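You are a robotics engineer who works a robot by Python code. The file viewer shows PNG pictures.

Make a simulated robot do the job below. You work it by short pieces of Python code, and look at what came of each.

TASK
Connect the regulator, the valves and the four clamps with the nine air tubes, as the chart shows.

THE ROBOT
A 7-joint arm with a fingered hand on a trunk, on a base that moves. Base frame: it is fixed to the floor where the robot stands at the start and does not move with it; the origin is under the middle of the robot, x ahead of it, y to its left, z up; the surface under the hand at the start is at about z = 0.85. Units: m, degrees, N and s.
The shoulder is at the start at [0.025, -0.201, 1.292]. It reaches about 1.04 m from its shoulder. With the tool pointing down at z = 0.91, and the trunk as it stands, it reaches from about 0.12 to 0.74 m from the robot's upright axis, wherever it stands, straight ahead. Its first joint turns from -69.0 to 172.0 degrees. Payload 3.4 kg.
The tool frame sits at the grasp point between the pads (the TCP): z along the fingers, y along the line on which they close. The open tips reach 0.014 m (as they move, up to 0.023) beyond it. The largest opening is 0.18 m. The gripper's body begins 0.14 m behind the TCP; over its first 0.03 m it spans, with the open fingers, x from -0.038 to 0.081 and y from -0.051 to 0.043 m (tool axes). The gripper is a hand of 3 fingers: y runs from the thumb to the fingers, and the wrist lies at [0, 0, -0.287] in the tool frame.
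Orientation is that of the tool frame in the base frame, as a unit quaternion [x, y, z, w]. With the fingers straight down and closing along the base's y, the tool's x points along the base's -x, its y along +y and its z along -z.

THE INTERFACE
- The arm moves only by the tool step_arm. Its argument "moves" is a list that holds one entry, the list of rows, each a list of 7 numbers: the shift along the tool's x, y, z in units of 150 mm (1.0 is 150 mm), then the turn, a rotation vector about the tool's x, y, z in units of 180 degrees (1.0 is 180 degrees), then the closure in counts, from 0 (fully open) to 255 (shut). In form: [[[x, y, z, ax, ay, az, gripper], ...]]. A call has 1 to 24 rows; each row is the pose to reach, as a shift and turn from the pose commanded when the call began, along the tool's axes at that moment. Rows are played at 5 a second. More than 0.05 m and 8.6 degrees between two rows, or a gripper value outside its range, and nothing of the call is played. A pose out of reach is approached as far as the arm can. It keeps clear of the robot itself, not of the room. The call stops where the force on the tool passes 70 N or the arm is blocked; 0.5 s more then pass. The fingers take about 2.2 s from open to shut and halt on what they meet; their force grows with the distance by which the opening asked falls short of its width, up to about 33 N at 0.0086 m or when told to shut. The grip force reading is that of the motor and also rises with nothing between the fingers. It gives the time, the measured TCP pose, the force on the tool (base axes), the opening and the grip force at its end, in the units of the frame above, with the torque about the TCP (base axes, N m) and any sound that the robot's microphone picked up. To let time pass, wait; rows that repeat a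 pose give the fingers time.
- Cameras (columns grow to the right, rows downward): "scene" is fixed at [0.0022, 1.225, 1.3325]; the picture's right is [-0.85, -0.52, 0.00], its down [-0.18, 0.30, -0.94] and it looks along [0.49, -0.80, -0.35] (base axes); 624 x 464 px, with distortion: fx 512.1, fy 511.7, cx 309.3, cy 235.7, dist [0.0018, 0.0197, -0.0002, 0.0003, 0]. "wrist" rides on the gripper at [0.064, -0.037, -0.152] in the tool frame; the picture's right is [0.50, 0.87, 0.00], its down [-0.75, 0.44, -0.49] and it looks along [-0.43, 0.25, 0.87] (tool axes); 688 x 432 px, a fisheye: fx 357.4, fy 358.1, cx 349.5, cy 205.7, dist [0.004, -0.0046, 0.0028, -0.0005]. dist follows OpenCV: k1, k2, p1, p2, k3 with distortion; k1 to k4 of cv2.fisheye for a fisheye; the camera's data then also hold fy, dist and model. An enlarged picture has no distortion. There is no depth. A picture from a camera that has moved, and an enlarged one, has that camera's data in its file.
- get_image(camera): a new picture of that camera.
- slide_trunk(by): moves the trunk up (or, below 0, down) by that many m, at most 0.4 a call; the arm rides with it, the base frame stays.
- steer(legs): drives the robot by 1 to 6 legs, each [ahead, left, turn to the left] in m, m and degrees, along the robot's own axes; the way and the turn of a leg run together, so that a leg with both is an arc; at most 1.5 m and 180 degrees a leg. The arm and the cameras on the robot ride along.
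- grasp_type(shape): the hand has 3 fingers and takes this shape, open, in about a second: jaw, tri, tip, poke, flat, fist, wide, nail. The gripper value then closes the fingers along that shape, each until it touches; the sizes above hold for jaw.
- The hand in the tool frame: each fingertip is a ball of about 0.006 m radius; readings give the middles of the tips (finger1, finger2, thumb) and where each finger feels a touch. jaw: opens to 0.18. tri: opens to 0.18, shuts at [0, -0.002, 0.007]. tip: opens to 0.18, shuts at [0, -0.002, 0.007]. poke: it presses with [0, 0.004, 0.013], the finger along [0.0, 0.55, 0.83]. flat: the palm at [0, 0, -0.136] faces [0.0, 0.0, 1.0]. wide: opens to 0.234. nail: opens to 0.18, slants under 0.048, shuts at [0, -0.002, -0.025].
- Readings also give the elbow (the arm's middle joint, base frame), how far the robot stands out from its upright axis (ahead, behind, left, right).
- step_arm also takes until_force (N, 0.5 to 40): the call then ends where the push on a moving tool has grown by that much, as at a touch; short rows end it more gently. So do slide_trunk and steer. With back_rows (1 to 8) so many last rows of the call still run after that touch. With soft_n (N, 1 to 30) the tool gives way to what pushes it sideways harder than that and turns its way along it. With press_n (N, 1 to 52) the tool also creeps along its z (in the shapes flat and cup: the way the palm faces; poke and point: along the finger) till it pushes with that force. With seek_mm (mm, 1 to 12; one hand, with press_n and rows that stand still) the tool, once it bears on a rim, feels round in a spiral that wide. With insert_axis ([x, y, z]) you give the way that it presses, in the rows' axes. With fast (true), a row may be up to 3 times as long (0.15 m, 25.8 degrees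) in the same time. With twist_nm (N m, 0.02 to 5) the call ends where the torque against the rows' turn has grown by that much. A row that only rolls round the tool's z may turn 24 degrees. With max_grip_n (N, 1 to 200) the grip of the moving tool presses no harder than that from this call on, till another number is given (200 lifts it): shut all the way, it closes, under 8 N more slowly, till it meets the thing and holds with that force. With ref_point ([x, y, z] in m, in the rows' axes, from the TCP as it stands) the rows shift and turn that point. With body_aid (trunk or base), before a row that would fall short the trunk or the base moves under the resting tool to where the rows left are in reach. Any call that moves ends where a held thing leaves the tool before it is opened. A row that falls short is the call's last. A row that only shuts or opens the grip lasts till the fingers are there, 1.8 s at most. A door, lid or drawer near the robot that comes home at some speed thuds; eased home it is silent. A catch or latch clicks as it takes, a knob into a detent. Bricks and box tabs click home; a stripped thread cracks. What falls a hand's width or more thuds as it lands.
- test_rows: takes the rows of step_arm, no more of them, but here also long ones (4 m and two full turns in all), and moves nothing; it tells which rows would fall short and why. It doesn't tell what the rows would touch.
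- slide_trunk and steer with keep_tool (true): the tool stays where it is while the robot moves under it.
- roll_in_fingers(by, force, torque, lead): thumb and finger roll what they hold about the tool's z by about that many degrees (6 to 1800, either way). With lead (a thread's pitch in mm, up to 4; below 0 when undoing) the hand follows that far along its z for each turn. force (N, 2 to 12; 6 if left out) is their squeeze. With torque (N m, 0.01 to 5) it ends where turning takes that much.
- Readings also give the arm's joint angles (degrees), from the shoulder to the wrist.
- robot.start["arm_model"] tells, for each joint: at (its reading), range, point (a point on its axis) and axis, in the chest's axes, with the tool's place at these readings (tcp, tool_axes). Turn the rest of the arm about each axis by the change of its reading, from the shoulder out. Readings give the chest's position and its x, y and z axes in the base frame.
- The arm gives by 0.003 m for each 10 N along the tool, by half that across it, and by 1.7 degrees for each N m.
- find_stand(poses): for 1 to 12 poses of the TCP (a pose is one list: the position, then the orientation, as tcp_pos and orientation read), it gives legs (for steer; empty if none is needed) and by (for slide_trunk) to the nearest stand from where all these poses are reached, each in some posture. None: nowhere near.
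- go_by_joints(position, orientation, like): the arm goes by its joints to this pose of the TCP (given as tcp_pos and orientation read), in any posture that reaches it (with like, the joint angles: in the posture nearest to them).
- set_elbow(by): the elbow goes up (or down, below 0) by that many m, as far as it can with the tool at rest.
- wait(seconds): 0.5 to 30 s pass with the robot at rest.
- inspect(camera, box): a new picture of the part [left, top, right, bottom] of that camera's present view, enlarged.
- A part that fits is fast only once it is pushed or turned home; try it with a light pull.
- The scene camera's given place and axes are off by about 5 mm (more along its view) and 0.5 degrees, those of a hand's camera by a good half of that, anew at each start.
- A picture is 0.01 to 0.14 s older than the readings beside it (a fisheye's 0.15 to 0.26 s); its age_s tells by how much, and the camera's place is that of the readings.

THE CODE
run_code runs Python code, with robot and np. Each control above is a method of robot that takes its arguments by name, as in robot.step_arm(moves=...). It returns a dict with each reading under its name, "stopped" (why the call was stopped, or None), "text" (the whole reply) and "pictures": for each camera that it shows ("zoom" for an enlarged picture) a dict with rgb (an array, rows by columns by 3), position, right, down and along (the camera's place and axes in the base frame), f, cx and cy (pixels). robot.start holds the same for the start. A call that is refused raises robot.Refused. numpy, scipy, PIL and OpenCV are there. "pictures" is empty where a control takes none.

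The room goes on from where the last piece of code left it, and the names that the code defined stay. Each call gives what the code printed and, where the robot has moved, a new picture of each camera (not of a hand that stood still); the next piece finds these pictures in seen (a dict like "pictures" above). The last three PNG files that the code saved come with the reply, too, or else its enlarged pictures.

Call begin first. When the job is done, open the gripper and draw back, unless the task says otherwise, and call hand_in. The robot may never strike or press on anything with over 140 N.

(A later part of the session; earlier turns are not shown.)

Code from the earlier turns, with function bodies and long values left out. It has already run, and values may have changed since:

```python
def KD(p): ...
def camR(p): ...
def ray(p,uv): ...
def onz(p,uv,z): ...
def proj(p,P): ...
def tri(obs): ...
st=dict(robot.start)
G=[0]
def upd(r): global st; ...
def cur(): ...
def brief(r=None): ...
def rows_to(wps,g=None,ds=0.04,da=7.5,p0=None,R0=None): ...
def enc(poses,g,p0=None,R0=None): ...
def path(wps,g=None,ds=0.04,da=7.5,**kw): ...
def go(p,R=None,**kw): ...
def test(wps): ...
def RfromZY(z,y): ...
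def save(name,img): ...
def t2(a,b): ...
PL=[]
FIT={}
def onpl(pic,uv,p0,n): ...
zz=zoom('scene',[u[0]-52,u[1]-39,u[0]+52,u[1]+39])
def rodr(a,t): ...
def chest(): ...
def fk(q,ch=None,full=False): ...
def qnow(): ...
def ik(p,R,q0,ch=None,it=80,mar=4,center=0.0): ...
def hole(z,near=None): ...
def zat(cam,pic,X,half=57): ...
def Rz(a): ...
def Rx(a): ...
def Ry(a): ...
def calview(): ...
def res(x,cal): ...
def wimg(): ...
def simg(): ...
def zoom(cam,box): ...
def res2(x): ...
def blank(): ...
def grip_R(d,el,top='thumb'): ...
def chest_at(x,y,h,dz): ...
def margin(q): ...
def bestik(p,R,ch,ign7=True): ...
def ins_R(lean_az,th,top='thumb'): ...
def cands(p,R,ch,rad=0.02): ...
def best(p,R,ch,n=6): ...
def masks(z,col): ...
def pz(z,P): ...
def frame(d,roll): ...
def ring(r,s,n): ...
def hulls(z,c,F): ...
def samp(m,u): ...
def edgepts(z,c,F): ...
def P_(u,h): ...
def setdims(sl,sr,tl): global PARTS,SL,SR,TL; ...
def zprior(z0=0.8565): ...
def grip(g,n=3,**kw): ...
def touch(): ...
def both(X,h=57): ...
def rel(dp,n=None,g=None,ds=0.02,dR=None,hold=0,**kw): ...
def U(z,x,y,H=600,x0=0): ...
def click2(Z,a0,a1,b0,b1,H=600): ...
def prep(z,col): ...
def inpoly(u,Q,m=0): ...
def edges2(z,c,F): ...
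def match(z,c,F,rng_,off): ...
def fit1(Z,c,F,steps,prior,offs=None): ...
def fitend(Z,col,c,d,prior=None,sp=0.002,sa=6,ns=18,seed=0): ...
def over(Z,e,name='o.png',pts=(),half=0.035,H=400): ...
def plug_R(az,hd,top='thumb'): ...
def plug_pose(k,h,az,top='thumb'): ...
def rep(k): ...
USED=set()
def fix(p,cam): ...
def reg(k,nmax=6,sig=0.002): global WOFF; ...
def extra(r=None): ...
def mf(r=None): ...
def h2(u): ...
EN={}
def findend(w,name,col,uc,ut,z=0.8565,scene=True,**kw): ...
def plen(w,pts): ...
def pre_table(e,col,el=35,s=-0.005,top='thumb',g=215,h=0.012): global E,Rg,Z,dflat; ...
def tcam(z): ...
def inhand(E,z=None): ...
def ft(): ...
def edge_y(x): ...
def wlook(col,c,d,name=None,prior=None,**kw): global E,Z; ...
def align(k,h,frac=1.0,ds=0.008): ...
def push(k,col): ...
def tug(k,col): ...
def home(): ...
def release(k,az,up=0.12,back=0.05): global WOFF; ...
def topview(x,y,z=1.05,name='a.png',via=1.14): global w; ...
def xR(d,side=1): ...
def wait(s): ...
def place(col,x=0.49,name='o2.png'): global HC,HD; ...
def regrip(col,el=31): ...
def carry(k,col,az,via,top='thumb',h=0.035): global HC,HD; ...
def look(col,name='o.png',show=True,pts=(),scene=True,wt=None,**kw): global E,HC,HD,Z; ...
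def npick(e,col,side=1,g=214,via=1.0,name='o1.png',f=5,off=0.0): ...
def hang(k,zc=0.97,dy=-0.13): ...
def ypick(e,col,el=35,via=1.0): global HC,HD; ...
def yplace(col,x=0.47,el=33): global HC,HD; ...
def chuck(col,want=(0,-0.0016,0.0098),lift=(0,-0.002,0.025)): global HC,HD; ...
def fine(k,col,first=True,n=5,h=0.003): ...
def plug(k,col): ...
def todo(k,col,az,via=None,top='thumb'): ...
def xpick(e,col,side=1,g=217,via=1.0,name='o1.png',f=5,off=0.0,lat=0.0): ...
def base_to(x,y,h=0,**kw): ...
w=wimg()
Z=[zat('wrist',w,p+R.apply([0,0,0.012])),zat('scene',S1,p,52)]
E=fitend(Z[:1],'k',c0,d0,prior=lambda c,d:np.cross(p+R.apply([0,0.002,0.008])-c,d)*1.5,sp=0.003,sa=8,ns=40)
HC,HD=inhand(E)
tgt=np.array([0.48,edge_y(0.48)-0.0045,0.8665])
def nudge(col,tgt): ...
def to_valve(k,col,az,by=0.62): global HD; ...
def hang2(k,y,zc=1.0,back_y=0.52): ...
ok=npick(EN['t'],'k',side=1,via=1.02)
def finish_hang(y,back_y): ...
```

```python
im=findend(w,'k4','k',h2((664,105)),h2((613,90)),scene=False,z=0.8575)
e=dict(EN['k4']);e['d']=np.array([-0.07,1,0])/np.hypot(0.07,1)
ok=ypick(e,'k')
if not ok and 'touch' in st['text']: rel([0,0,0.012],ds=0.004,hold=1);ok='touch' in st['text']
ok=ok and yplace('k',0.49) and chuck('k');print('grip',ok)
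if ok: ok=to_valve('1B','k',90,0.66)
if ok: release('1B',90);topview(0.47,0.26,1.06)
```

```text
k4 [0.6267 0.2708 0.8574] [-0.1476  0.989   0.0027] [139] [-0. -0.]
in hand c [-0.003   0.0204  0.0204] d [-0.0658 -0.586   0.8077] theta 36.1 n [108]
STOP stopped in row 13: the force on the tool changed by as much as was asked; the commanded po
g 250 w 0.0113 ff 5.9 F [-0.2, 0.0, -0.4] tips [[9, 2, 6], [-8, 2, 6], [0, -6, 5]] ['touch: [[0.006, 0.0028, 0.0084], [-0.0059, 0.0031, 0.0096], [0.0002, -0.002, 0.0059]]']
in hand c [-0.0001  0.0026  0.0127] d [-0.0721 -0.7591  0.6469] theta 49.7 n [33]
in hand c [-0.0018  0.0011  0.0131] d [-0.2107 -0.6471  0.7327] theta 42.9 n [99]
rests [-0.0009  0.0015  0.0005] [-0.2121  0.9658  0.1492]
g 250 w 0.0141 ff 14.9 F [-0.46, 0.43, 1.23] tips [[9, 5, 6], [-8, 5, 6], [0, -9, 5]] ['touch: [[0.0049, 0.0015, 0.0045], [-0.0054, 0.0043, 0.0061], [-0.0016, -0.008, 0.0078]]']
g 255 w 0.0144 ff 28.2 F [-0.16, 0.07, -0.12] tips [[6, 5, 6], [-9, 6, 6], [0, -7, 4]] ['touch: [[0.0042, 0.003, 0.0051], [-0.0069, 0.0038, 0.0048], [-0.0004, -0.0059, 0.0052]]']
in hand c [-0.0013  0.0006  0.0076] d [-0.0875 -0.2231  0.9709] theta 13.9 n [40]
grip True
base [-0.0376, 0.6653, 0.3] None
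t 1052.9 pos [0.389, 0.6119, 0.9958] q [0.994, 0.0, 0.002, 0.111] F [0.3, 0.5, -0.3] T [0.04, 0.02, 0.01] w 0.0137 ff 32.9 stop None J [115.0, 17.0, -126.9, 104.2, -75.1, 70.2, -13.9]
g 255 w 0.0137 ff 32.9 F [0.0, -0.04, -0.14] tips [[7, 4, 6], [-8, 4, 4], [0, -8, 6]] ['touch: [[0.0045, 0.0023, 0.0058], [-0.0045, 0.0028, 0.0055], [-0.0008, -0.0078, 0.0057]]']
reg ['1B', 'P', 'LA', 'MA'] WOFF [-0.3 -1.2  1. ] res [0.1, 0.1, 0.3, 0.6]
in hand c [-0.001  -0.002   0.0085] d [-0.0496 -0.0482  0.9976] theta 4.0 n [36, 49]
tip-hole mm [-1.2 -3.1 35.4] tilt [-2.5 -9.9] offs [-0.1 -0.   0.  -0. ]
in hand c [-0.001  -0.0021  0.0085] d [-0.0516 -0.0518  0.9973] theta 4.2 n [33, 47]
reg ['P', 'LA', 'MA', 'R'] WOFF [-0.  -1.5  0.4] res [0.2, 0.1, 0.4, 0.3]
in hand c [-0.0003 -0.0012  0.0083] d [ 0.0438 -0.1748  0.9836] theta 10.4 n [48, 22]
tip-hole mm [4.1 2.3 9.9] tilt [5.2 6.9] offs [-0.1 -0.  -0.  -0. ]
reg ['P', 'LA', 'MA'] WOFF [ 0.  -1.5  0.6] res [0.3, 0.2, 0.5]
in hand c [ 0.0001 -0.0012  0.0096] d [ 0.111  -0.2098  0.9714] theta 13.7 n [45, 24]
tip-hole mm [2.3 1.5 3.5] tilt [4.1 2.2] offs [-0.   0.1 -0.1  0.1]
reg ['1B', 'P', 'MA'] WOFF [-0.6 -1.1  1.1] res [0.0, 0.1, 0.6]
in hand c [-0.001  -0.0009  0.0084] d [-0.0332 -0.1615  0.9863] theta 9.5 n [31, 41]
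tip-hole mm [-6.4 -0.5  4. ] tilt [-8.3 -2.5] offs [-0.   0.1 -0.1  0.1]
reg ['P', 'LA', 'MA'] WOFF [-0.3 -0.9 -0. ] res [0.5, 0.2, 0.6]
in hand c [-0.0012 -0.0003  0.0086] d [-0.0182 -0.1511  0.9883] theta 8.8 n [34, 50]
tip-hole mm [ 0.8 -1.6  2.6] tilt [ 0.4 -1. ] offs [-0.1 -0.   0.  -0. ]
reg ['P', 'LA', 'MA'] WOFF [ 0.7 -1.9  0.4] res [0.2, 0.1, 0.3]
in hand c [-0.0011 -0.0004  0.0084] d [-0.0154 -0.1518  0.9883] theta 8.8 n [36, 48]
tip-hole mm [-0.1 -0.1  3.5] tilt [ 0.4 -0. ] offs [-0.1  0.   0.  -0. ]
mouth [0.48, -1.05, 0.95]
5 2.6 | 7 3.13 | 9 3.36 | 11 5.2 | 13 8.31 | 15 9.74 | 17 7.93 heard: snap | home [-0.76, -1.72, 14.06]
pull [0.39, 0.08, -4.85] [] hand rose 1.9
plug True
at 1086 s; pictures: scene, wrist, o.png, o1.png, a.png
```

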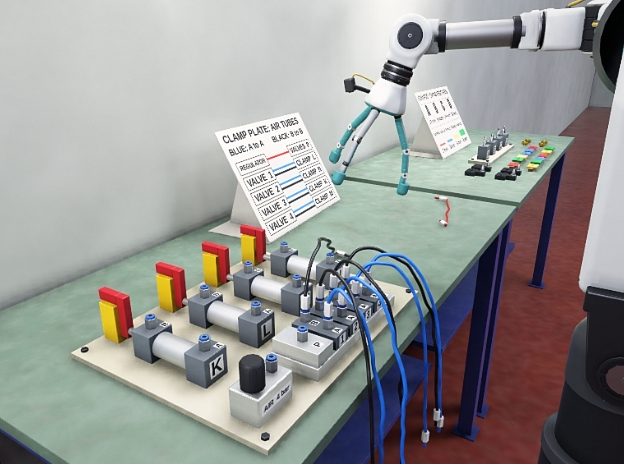

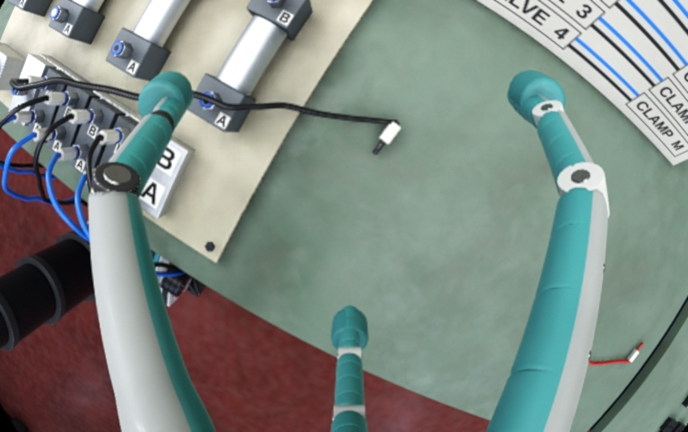

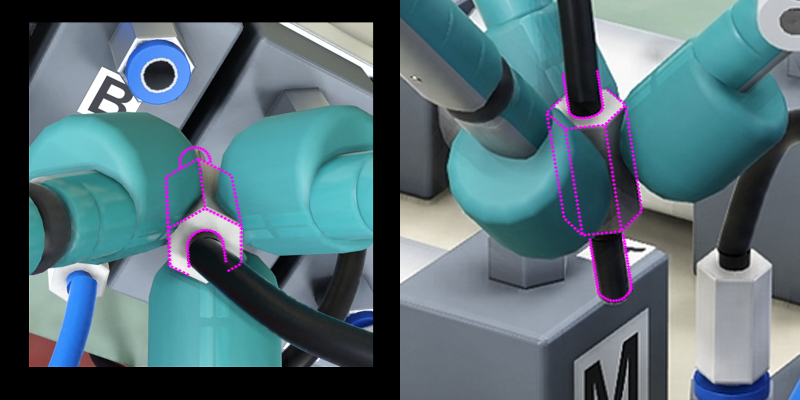

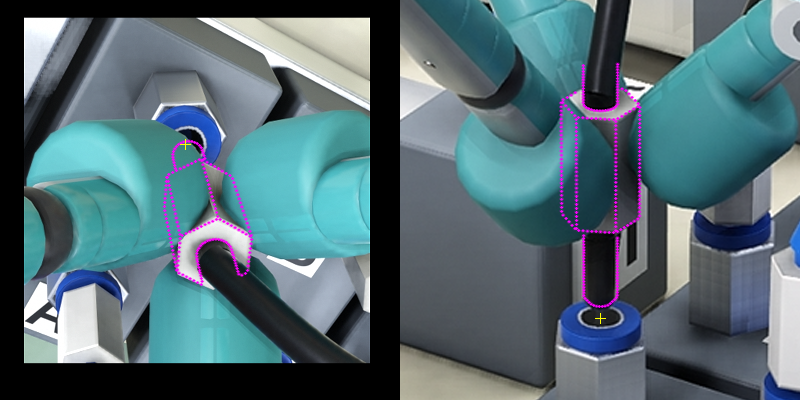

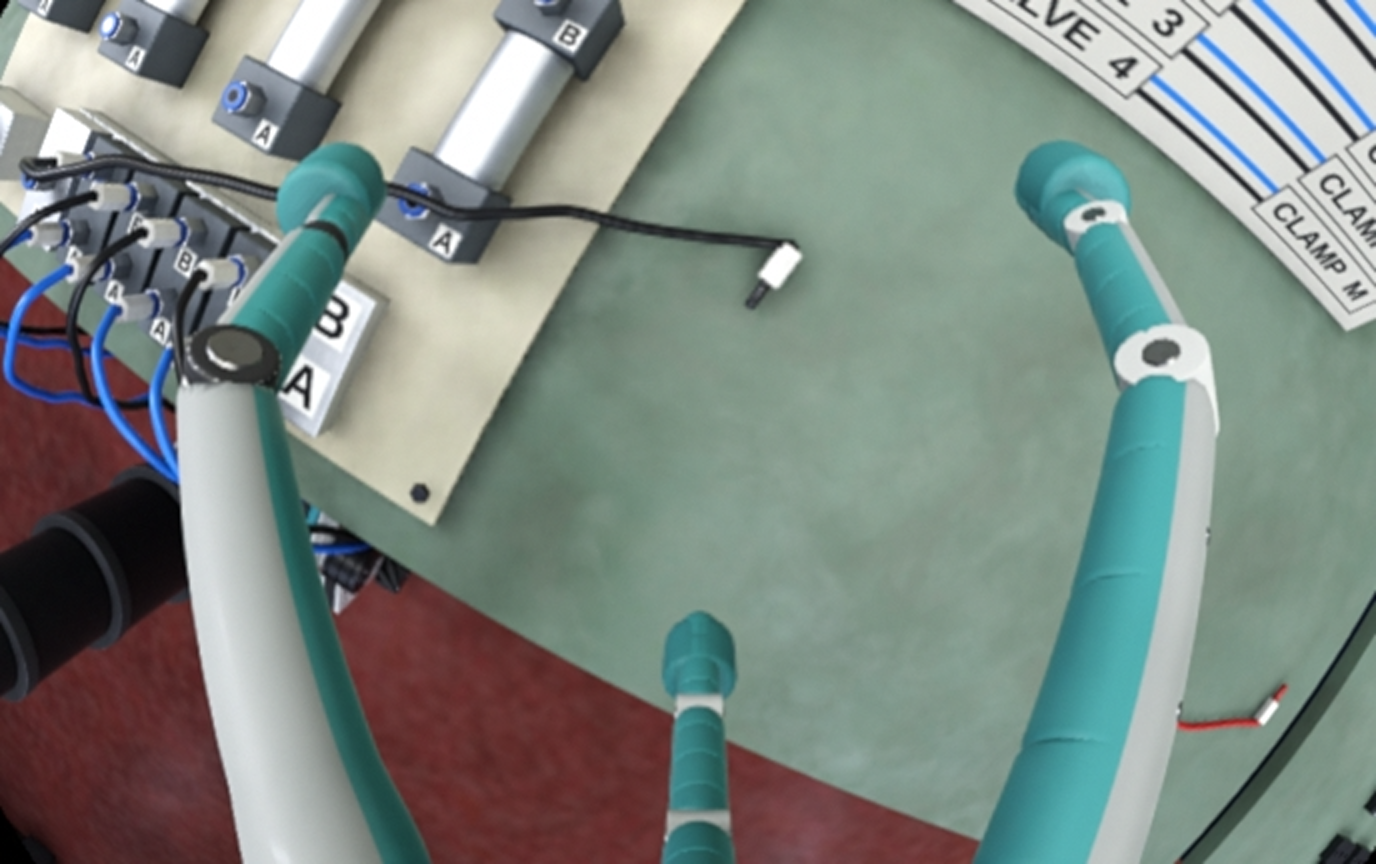

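```python
zzf=fix(zz,'scene');P1=fix(PL[1],'wrist');P0=fix(PL[0],'wrist')
K_,e_=tri([(zzf,(222,198)),(P1,h2((1273,358))),(P0,h2((1272,541)))]);print(K_,e_,K_-FIT['R'],'radius',(302-147)/2/zzf['f']*((K_-zzf['position'])@zzf['along']))
base_to(-0.04,0.22);topview(0.44,-0.2,1.0,via=1.06)
```

```text
[0.357  0.787  0.9425] [np.float64(0.0019651606529273295), np.float64(0.0013868662234811295), np.float64(0.0013285236883237522)] [-0.001   0.0403  0.0165] radius 0.01688436916325056
base [-0.0396, 0.2144, 0.1] None
at 1092 s; pictures: scene, wrist, a.png
```

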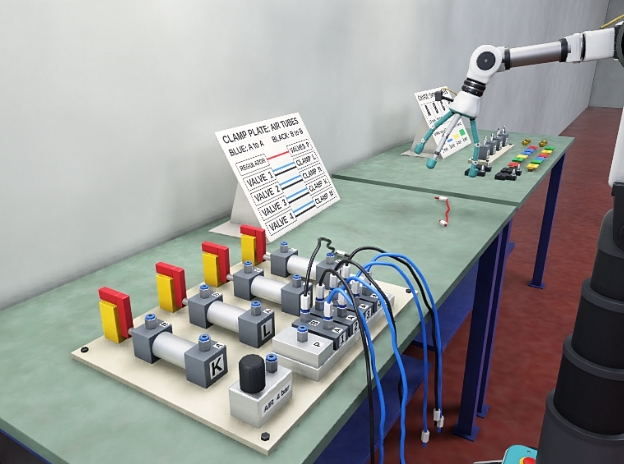

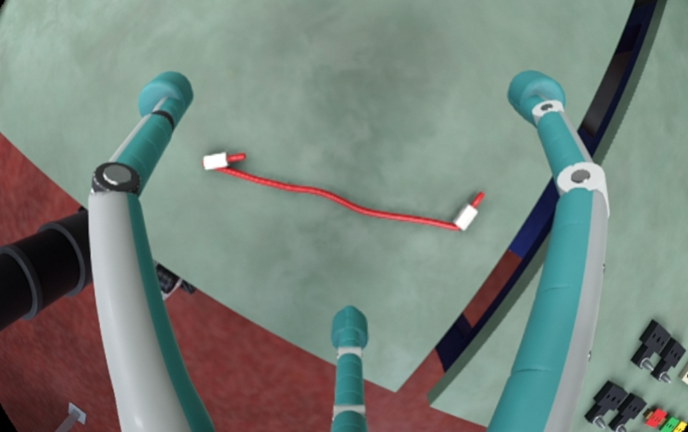

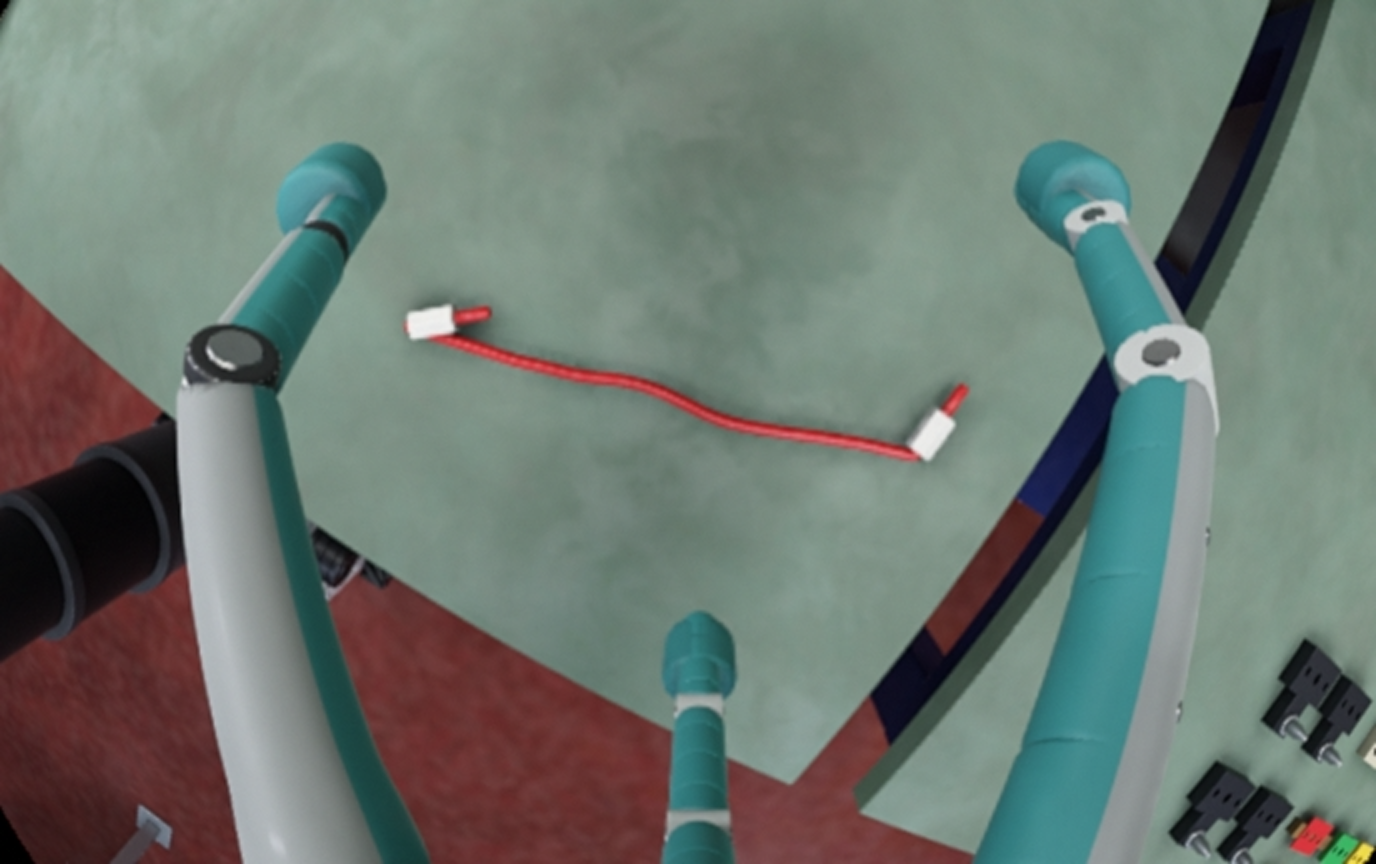

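```python
im=findend(w,'r','r',h2((931,434)),h2((965,387)),scene=False,z=0.8575)
sd=1 if xR(EN['r']['d'],1).apply([0,-1,0])[1]>0 else -1
ok=npick(EN['r'],'r',side=sd,via=0.98);print(ok,sd)
def nplace(col,x,sd,name='o2.png'):
    global HC,HD
    HC=np.array([0,-0.004,-0.024]);HD=np.array([sd,0,0.]);tgt=np.array([x,edge_y(x)-0.0045,0.8665])
    for it in range(2):
        w=wimg();p,R=tcam(w);wlook(col,p+R.apply(HC),R.apply(HD),name,prior=lambda c,d:np.array([(R.inv().apply(c-p)[2]+0.0235)*3]),sa=14,ns=36);HC,HD=inhand(E)
        dR=Rz(90-np.degrees(np.arctan2(E['d'][1],E['d'][0])));o=E['c']-p
        rel(tgt+[0,0,0.02 if it==0 else 0.006]-dR.apply(o)-p,dR=dR,ds=0.012,hold=1)
    rel([0,0,-0.0075],ds=0.0015,until_force=2);ft();grip(208,4);rel([0,0,0.025],ds=0.01)
    wlook(col,tgt,np.array([0,1,0.1]),name,prior=lambda c,d:np.array([(c[2]-0.867)*1.5]));print('rests',E['c']-tgt,E['d'],E['n']);return E
if ok:
    p,R=cur();go([0.5,-0.2,0.93],R,ds=0.02);base_to(-0.04,0.45);p,R=cur();go([0.6,0.27,0.88],Rz(70)*R,ds=0.02,da=5);ft();brief()
    nplace('r',0.60,sd)
```

```text
r [ 0.4556 -0.3223  0.8579] [ 0.9971 -0.0737 -0.018 ] [177] [-0.  0.]
in hand c [0.0016 0.0002 0.0016] d [ 1.     -0.0073  0.0025] theta 89.9 n [160]
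STOP stopped in row 13: the force on the tool changed by as much as was asked; the commanded po
touch at 0.8575412751989954
g 252 w 0.0142 ff 4.9 F [0.02, 1.31, 3.36] tips [[7, 6, -25], [-11, 7, -25], [0, -14, -25]] ['touch: [[0.0065, 0.0022, -0.0237], [-0.0072, 0.004, -0.0242], [0.0014, -0.011, -0.0232]]']
g 252 w 0.0135 ff 4.9 F [-0.8, -0.2, -0.2] tips [[7, 6, -25], [-9, 6, -26], [0, -14, -25]] ['touch: [[0.0063, 0.001, -0.0213], [-0.0064, 0.0032, -0.0253], [0.001, -0.0098, -0.0243]]']
True 1
base [-0.0412, 0.4537, -0.1] None
g 252 w 0.0134 ff 5.2 F [0.0, -0.1, 0.3] tips [[7, 6, -25], [-9, 6, -26], [0, -14, -25]] ['touch: [[0.0062, 0.0012, -0.0206], [-0.0061, 0.0033, -0.025], [0.0008, -0.01, -0.0238]]']
t 1115.1 pos [0.5998, 0.2682, 0.8797] q [0.839, 0.543, 0.003, 0.001] F [0.0, -0.1, 0.3] T [0.02, 0.01, -0.02] w 0.0134 ff 5.2 stop None J [87.0, 31.1, -111.8, 62.4, -81.7, 67.4, -125.6]
in hand c [ 0.0057 -0.0057 -0.0235] d [ 0.9395 -0.244   0.2403] theta 76.1 n [92]
in hand c [ 0.0053 -0.0057 -0.0235] d [ 0.9323 -0.2365  0.2736] theta 74.1 n [105]
STOP stopped in row 5: the force on the tool changed by as much as was asked; the commanded pos
g 252 w 0.0135 ff 4.8 F [-0.7, -0.6, 0.6] tips [[7, 6, -26], [-9, 7, -25], [0, -13, -26]] ['touch: [[0.0065, 0.0021, -0.0227], [-0.0058, 0.0029, -0.0243], [0.0013, -0.0097, -0.024]]']
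rests [0.0007 0.0018 0.0005] [-0.1191  0.9039  0.4108] [98]
at 1122 s; pictures: scene, wrist, tmp.png, o1.png, o2.png
```

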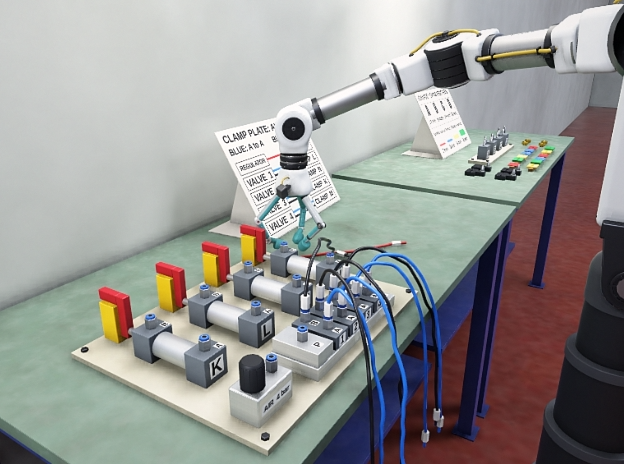

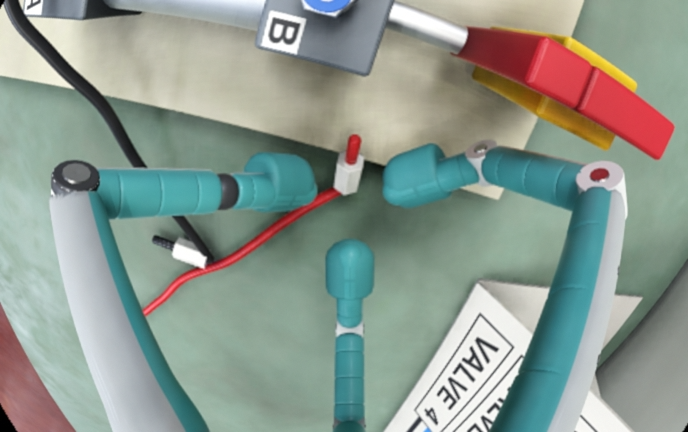

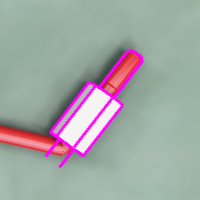

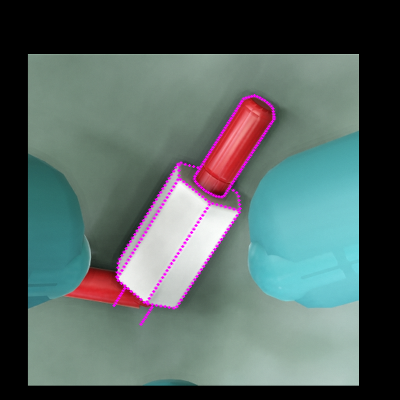

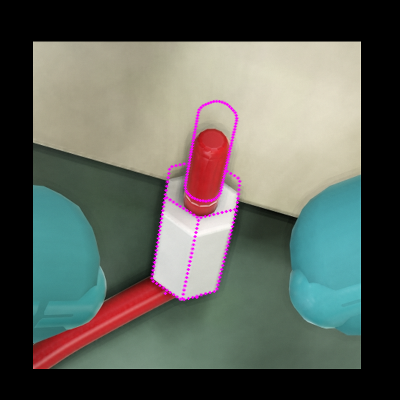

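```python
rel([-0.02,-0.04,0.08]);upd(robot.grasp_type(shape='tri'));G[0]=0;topview(0.52,0.16,1.03,via=1.05)
```

```text
at 1129 s; pictures: scene, wrist, a.png
```

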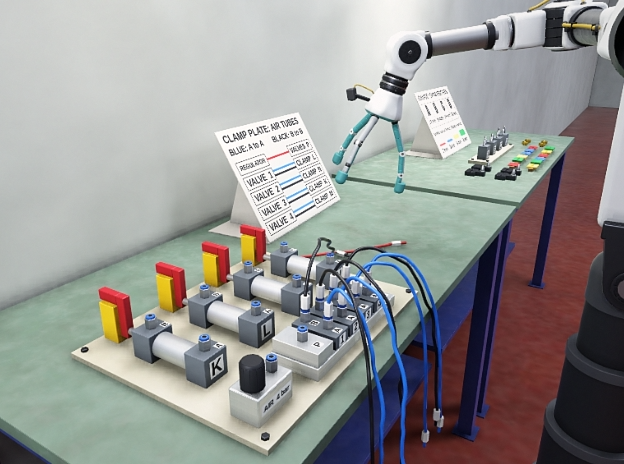

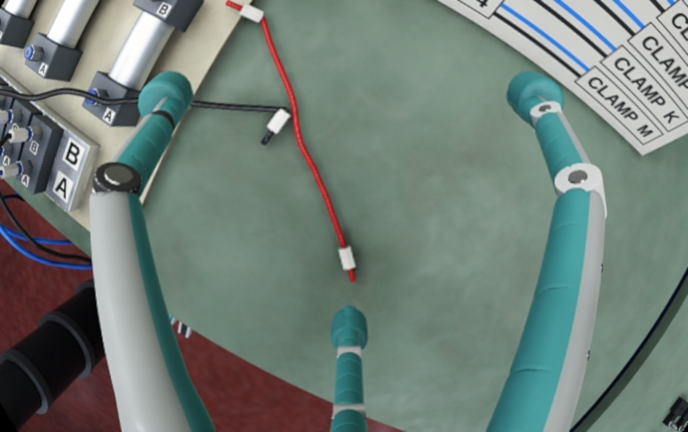

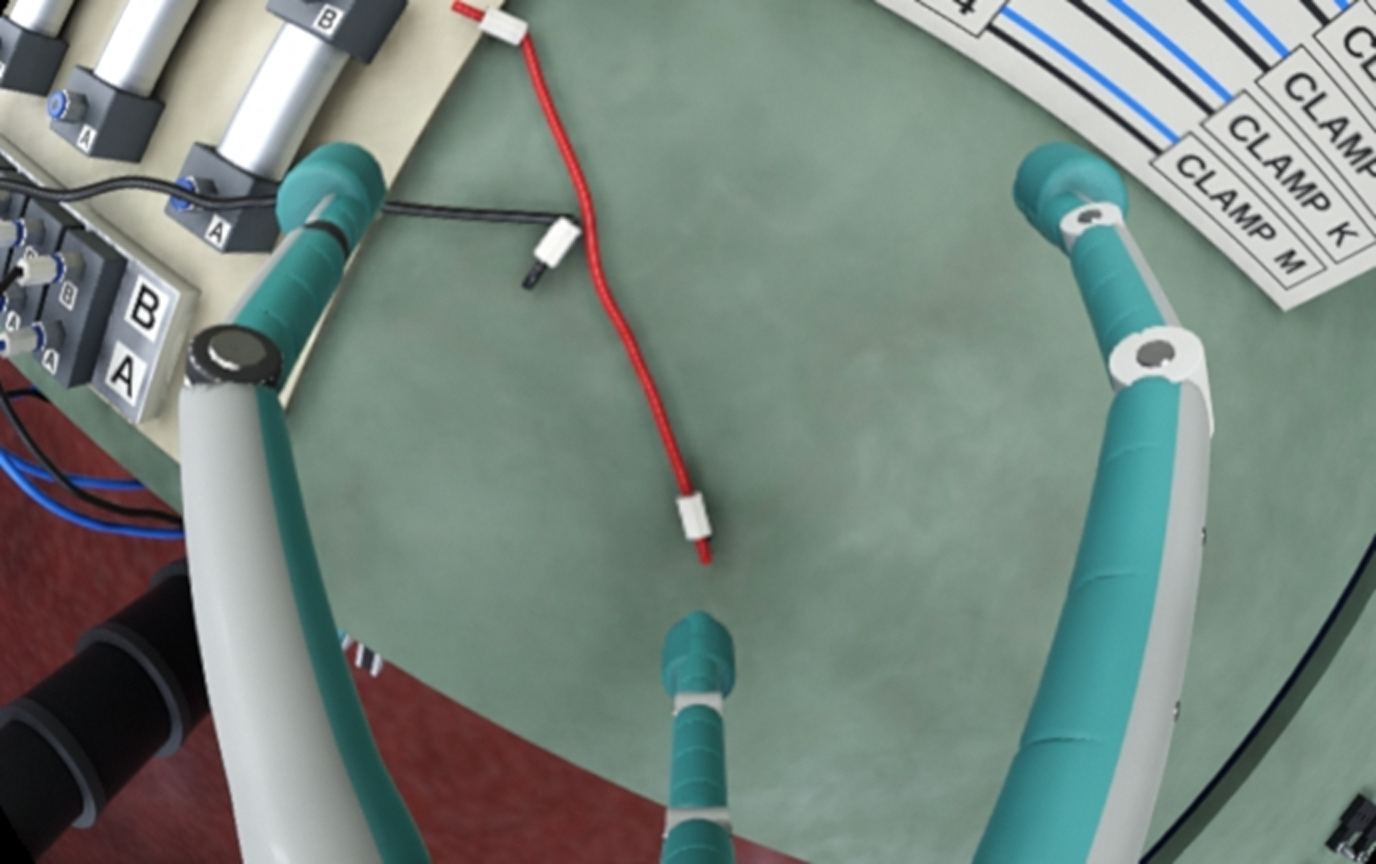

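```python
im=findend(w,'r2','r',h2((694,516)),h2((707,563)),scene=False,z=0.8575)
sd=1 if xR(EN['r2']['d'],1).apply([0,-1,0])[0]>0 else -1
ok=npick(EN['r2'],'r',side=sd,via=0.98);print(ok,sd)
if ok:
    p,R=cur();R2=Rz(40)*R;wps=[([0.52,0.05,0.86],Rz(20)*R),([0.60,0.035,0.855],R2),([0.605,-0.03,0.85],R2)];print(test(wps)[:150]);path(wps,ds=0.015,da=5)
    rel([0,0,-0.02],ds=0.002,until_force=2);grip(205,4);rel([-0.02,0,0.12]);upd(robot.grasp_type(shape='tri'));G[0]=0;topview(0.54,0.2,1.03,via=1.03)
```

```text
r2 [0.4371 0.1104 0.8579] [-0.7022 -0.7119  0.0063] [154] [0. 0.]
in hand c [ 0.0028 -0.0019  0.0033] d [0.9998 0.0034 0.0179] theta 89.0 n [154]
STOP stopped in row 14: the force on the tool changed by as much as was asked; the commanded po
touch at 0.8595791071146115
g 252 w 0.0164 ff 5.0 F [0.21, -0.32, 2.68] tips [[10, 7, -26], [-12, 8, -25], [0, -14, -25]] ['touch: [[0.0096, 0.0024, -0.024], [-0.0093, 0.0053, -0.0242], [0.0004, -0.0108, -0.0235]]']
g 252 w 0.0142 ff 3.1 F [-0.5, 0.7, 0.7] tips [[10, 7, -25], [-11, 7, -26], [0, -13, -25]] ['touch: [[0.0075, 0.0015, -0.0199], [-0.0076, 0.004, -0.0243], [0.0008, -0.0094, -0.0229]]']
True 1
every row is in reach
fingertips at the last pose, as now bent (base frame): [[0.596, -0.042, 0.876], [0.597, -0.021, 0.877], [0.616, -0.033, 0.876]]
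STOP stopped in row 10: the force on the tool changed by as much as was asked; the commanded po
at 1165 s; pictures: scene, wrist, tmp.png, o1.png, a.png
```

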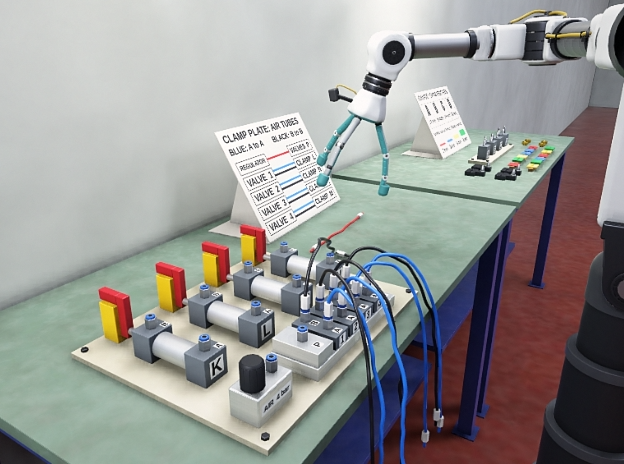

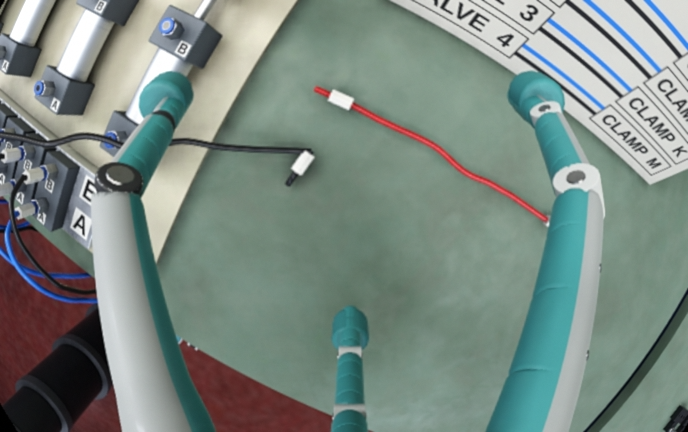

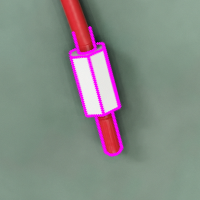

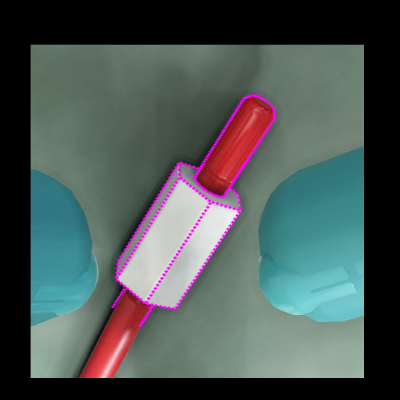

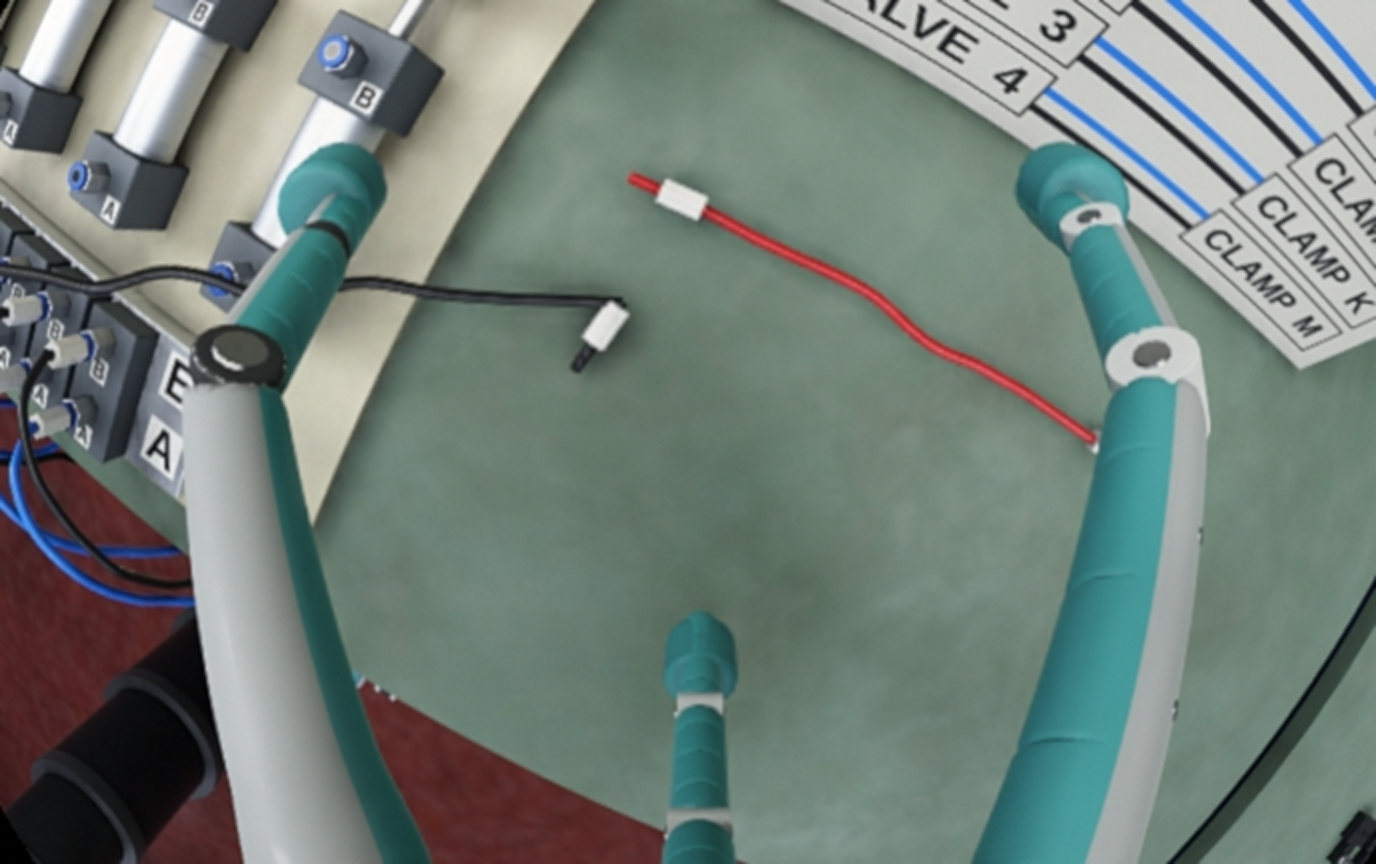

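```python
im=findend(w,'r','r',h2((682,200)),h2((630,179)),scene=False,z=0.8575)
e=dict(EN['r']);e['d']=np.array([-0.05,1,0])/np.hypot(0.05,1)
ok=ypick(e,'r')
if not ok and 'touch' in st['text']: rel([0,0,0.012],ds=0.004,hold=1);ok='touch' in st['text']
ok=ok and yplace('r',0.59) and chuck('r');print('grip',ok);brief()
```

```text
r [0.592  0.2361 0.8573] [-0.0998  0.995  -0.0046] [155] [-0. -0.]
in hand c [0.0008 0.0196 0.0163] d [-0.0541 -0.5837  0.8101] theta 35.9 n [111]
STOP stopped in row 12: the force on the tool changed by as much as was asked; the commanded po
g 250 w 0.0095 ff 5.6 F [0.6, -0.4, -0.8] tips [[9, 2, 6], [-9, 2, 6], [0, -4, 5]] ['touch: [[0.0048, 0.0039, 0.009], [-0.0039, 0.0032, 0.0088], -]']
in hand c [0.0002 0.0017 0.0141] d [ 0.0305 -0.6741  0.738 ] theta 42.4 n [30]
in hand c [0.001  0.0002 0.013 ] d [ 0.0133 -0.6335  0.7736] theta 39.3 n [102]
rests [-0.0001  0.0007  0.0005] [0.0184 0.9935 0.1121]
g 250 w 0.0176 ff 15.1 F [-0.31, -0.2, 0.76] tips [[10, 6, 5], [-9, 5, 5], [0, -10, 5]] ['touch: [[0.0062, 0.0028, 0.0046], [-0.0057, 0.0037, 0.0059], [-0.0001, -0.0071, 0.0068]]']
g 255 w 0.0177 ff 27.6 F [0.22, -0.1, 0.05] tips [[8, 6, 5], [-8, 6, 5], [0, -8, 4]] ['touch: [[0.0059, 0.0041, 0.0044], [-0.0057, 0.0056, 0.0055], [0.0, -0.0048, 0.0053]]']
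in hand c [-0.     -0.0006  0.0095] d [-0.0051 -0.4209  0.9071] theta 24.9 n [51]
grip True
t 1192.1 pos [0.5897, 0.3101, 0.8946] q [0.878, -0.002, 0.003, -0.479] F [-0.1, 0.1, 0.8] T [0.01, 0.0, -0.02] w 0.0177 ff 27.6 stop None J [57.4, 40.6, -81.4, 49.0, -38.0, 68.7, -108.6]
at 1192 s; pictures: scene, wrist, o1.png, o2.png, o.png
```

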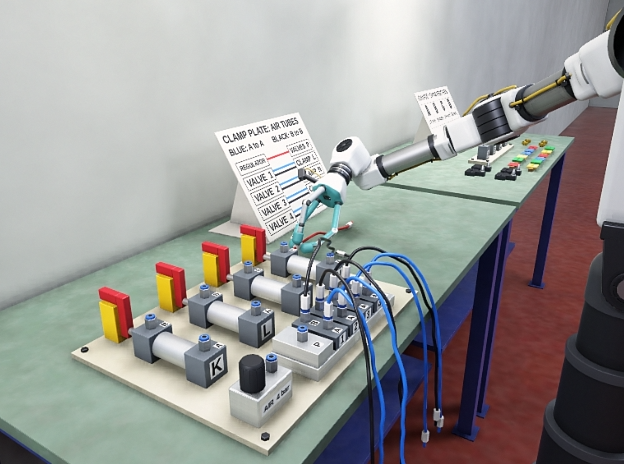

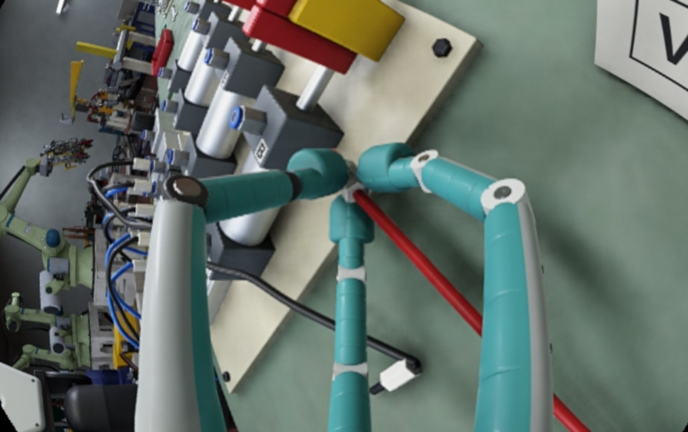

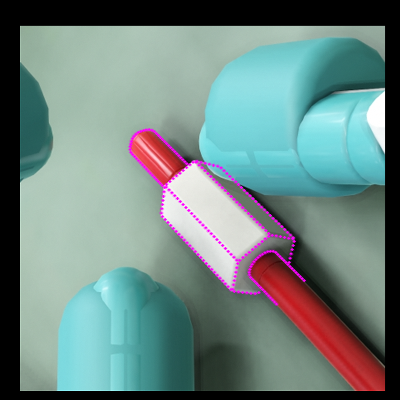

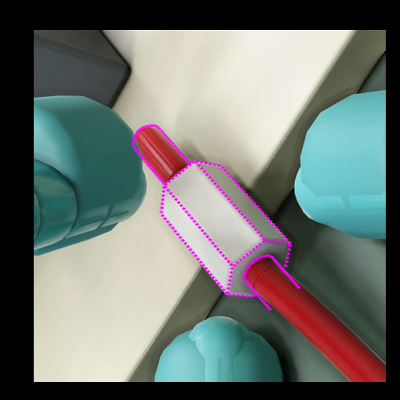

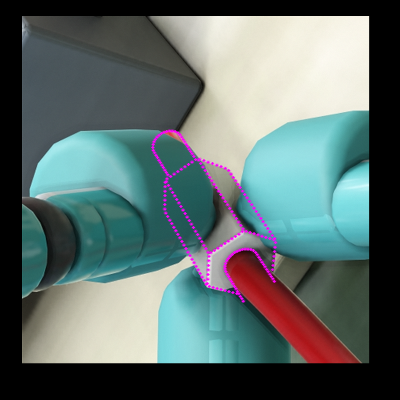

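```python
grip(255,1,max_grip_n=33);HD=np.array([0,-0.22,0.975]);Rr=plug_R(30,HD)
wps=[([0.58,0.27,0.98],grip_R([0,1,0],42)),([0.52,0.18,1.12],grip_R([0,1,0],75)),([0.34,0.15,1.14],Rr)];print(test(wps)[:300]);path(wps,ds=0.02,da=5);brief();ft()
r=upd(robot.steer(legs=[[-0.18,0,0],[0,0.44,0]]));print(r['stopped'],r['robot x, y, heading']);brief();ft()
```

```text
every row is in reach
fingertips at the last pose, as now bent (base frame): [[0.339, 0.14, 1.138], [0.331, 0.154, 1.138], [0.347, 0.153, 1.137]]
t 1199.7 pos [0.3383, 0.1514, 1.1415] q [0.859, -0.5, -0.055, 0.097] F [-0.4, 0.4, 0.5] T [0.01, 0.01, -0.03] w 0.0176 ff 33.0 stop None J [109.3, 64.7, -98.9, 110.0, -76.7, 107.4, 16.1]
g 255 w 0.0176 ff 33.0 F [-0.4, 0.4, 0.5] tips [[9, 6, 5], [-8, 6, 4], [0, -6, 3]] ['touch: [[0.0063, 0.0053, 0.0055], [-0.0039, 0.0057, 0.0045], [0.0003, -0.0039, 0.0041]]']
None [-0.22, 0.8876, 0.5]
t 1204.4 pos [0.1604, 0.5948, 1.1401] q [0.861, -0.496, -0.055, 0.097] F [0.4, 0.7, -1.2] T [0.04, 0.0, -0.01] w 0.0176 ff 32.7 stop None J [109.2, 65.0, -98.9, 110.0, -76.7, 107.3, 15.5]
g 255 w 0.0176 ff 32.7 F [0.4, 0.7, -1.2] tips [[9, 6, 5], [-8, 6, 4], [0, -6, 3]] ['touch: [[0.0065, 0.0048, 0.0047], [-0.0049, 0.0047, 0.0051], [-0.0001, -0.0037, 0.0036]]']
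at 1204 s; pictures: scene, wrist
```

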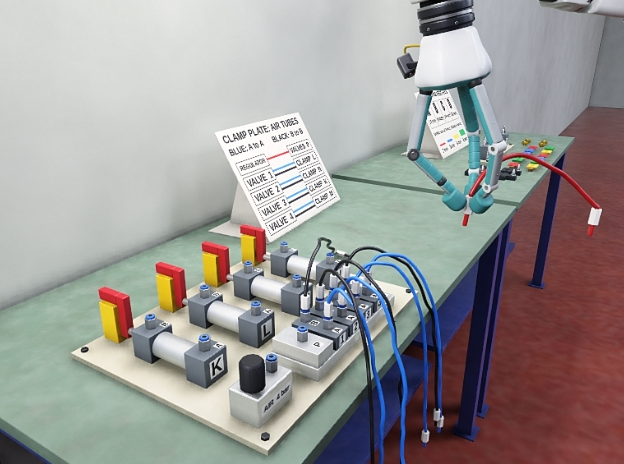

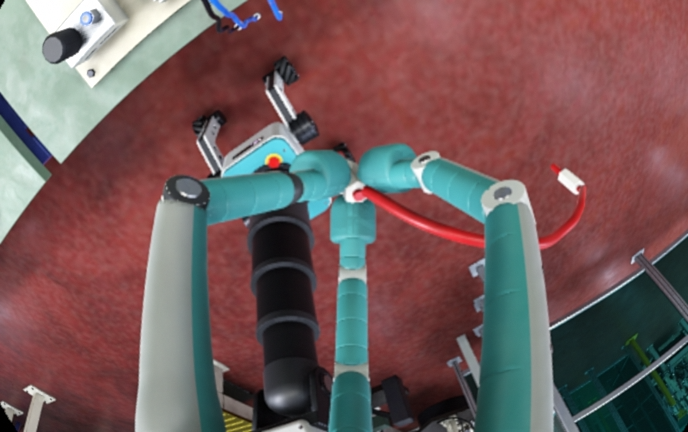

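```python
import inspect as _i
print(cur()); print(USED); print(HC,HD,G)
print(st['text'])
```

```text
(array([0.1604, 0.5948, 1.1401]), Rotation.from_matrix(array([[ 0.5018, -0.8436, -0.191 ],
                            [-0.865 , -0.489 , -0.1125],
                            [ 0.0015,  0.2216, -0.9751]])))
{'4B', '1B', '4A', '3B', '2B', '1A', '3A', '2A'}
[-0.     -0.0006  0.0095] [ 0.    -0.22   0.975] [255]
time: 1204.4
tcp_pos: [0.1604, 0.5948, 1.1401]
orientation: [0.861, -0.496, -0.055, 0.097]
force: [0.4, 0.7, -1.2]
torque: [0.04, 0.0, -0.01]
gripper_width: 0.0176
finger_force: 32.7
shape: tri
fingertips: [[0.0087, 0.0061, 0.005], [-0.0079, 0.0062, 0.0044], [-0.0005, -0.006, 0.0029]]
touch: [[0.0065, 0.0048, 0.0047], [-0.0049, 0.0047, 0.0051], [-0.0001, -0.0037, 0.0036]]
joint angles: [109.2, 65.0, -98.9, 110.0, -76.7, 107.3, 15.5]
elbow: [-0.0129, 0.355, 1.383]
trunk travel left (down, up): [-0.432, 0.11]
robot x, y, heading: [-0.22, 0.8876, 0.5]
stands out: [0.529, 0.279, 0.268, 0.615]
chest position: [-0.216, 0.8876, 1.3259]
chest axes: [[1.0, 0.001, -0.0095], [-0.001, 1.0, 0.0019], [0.0095, -0.0019, 1.0]]
at 1204 s; pictures: none, as the robot has not moved
```

```python
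from PIL import Image
s=simg(); w=wimg()
Image.fromarray(s['rgb']).resize((1248,928),Image.LANCZOS).save('a.png')
Image.fromarray(w['rgb']).resize((1376,864),Image.LANCZOS).save('b.png')
```

```text
at 1208 s; pictures: a.png, b.png
```

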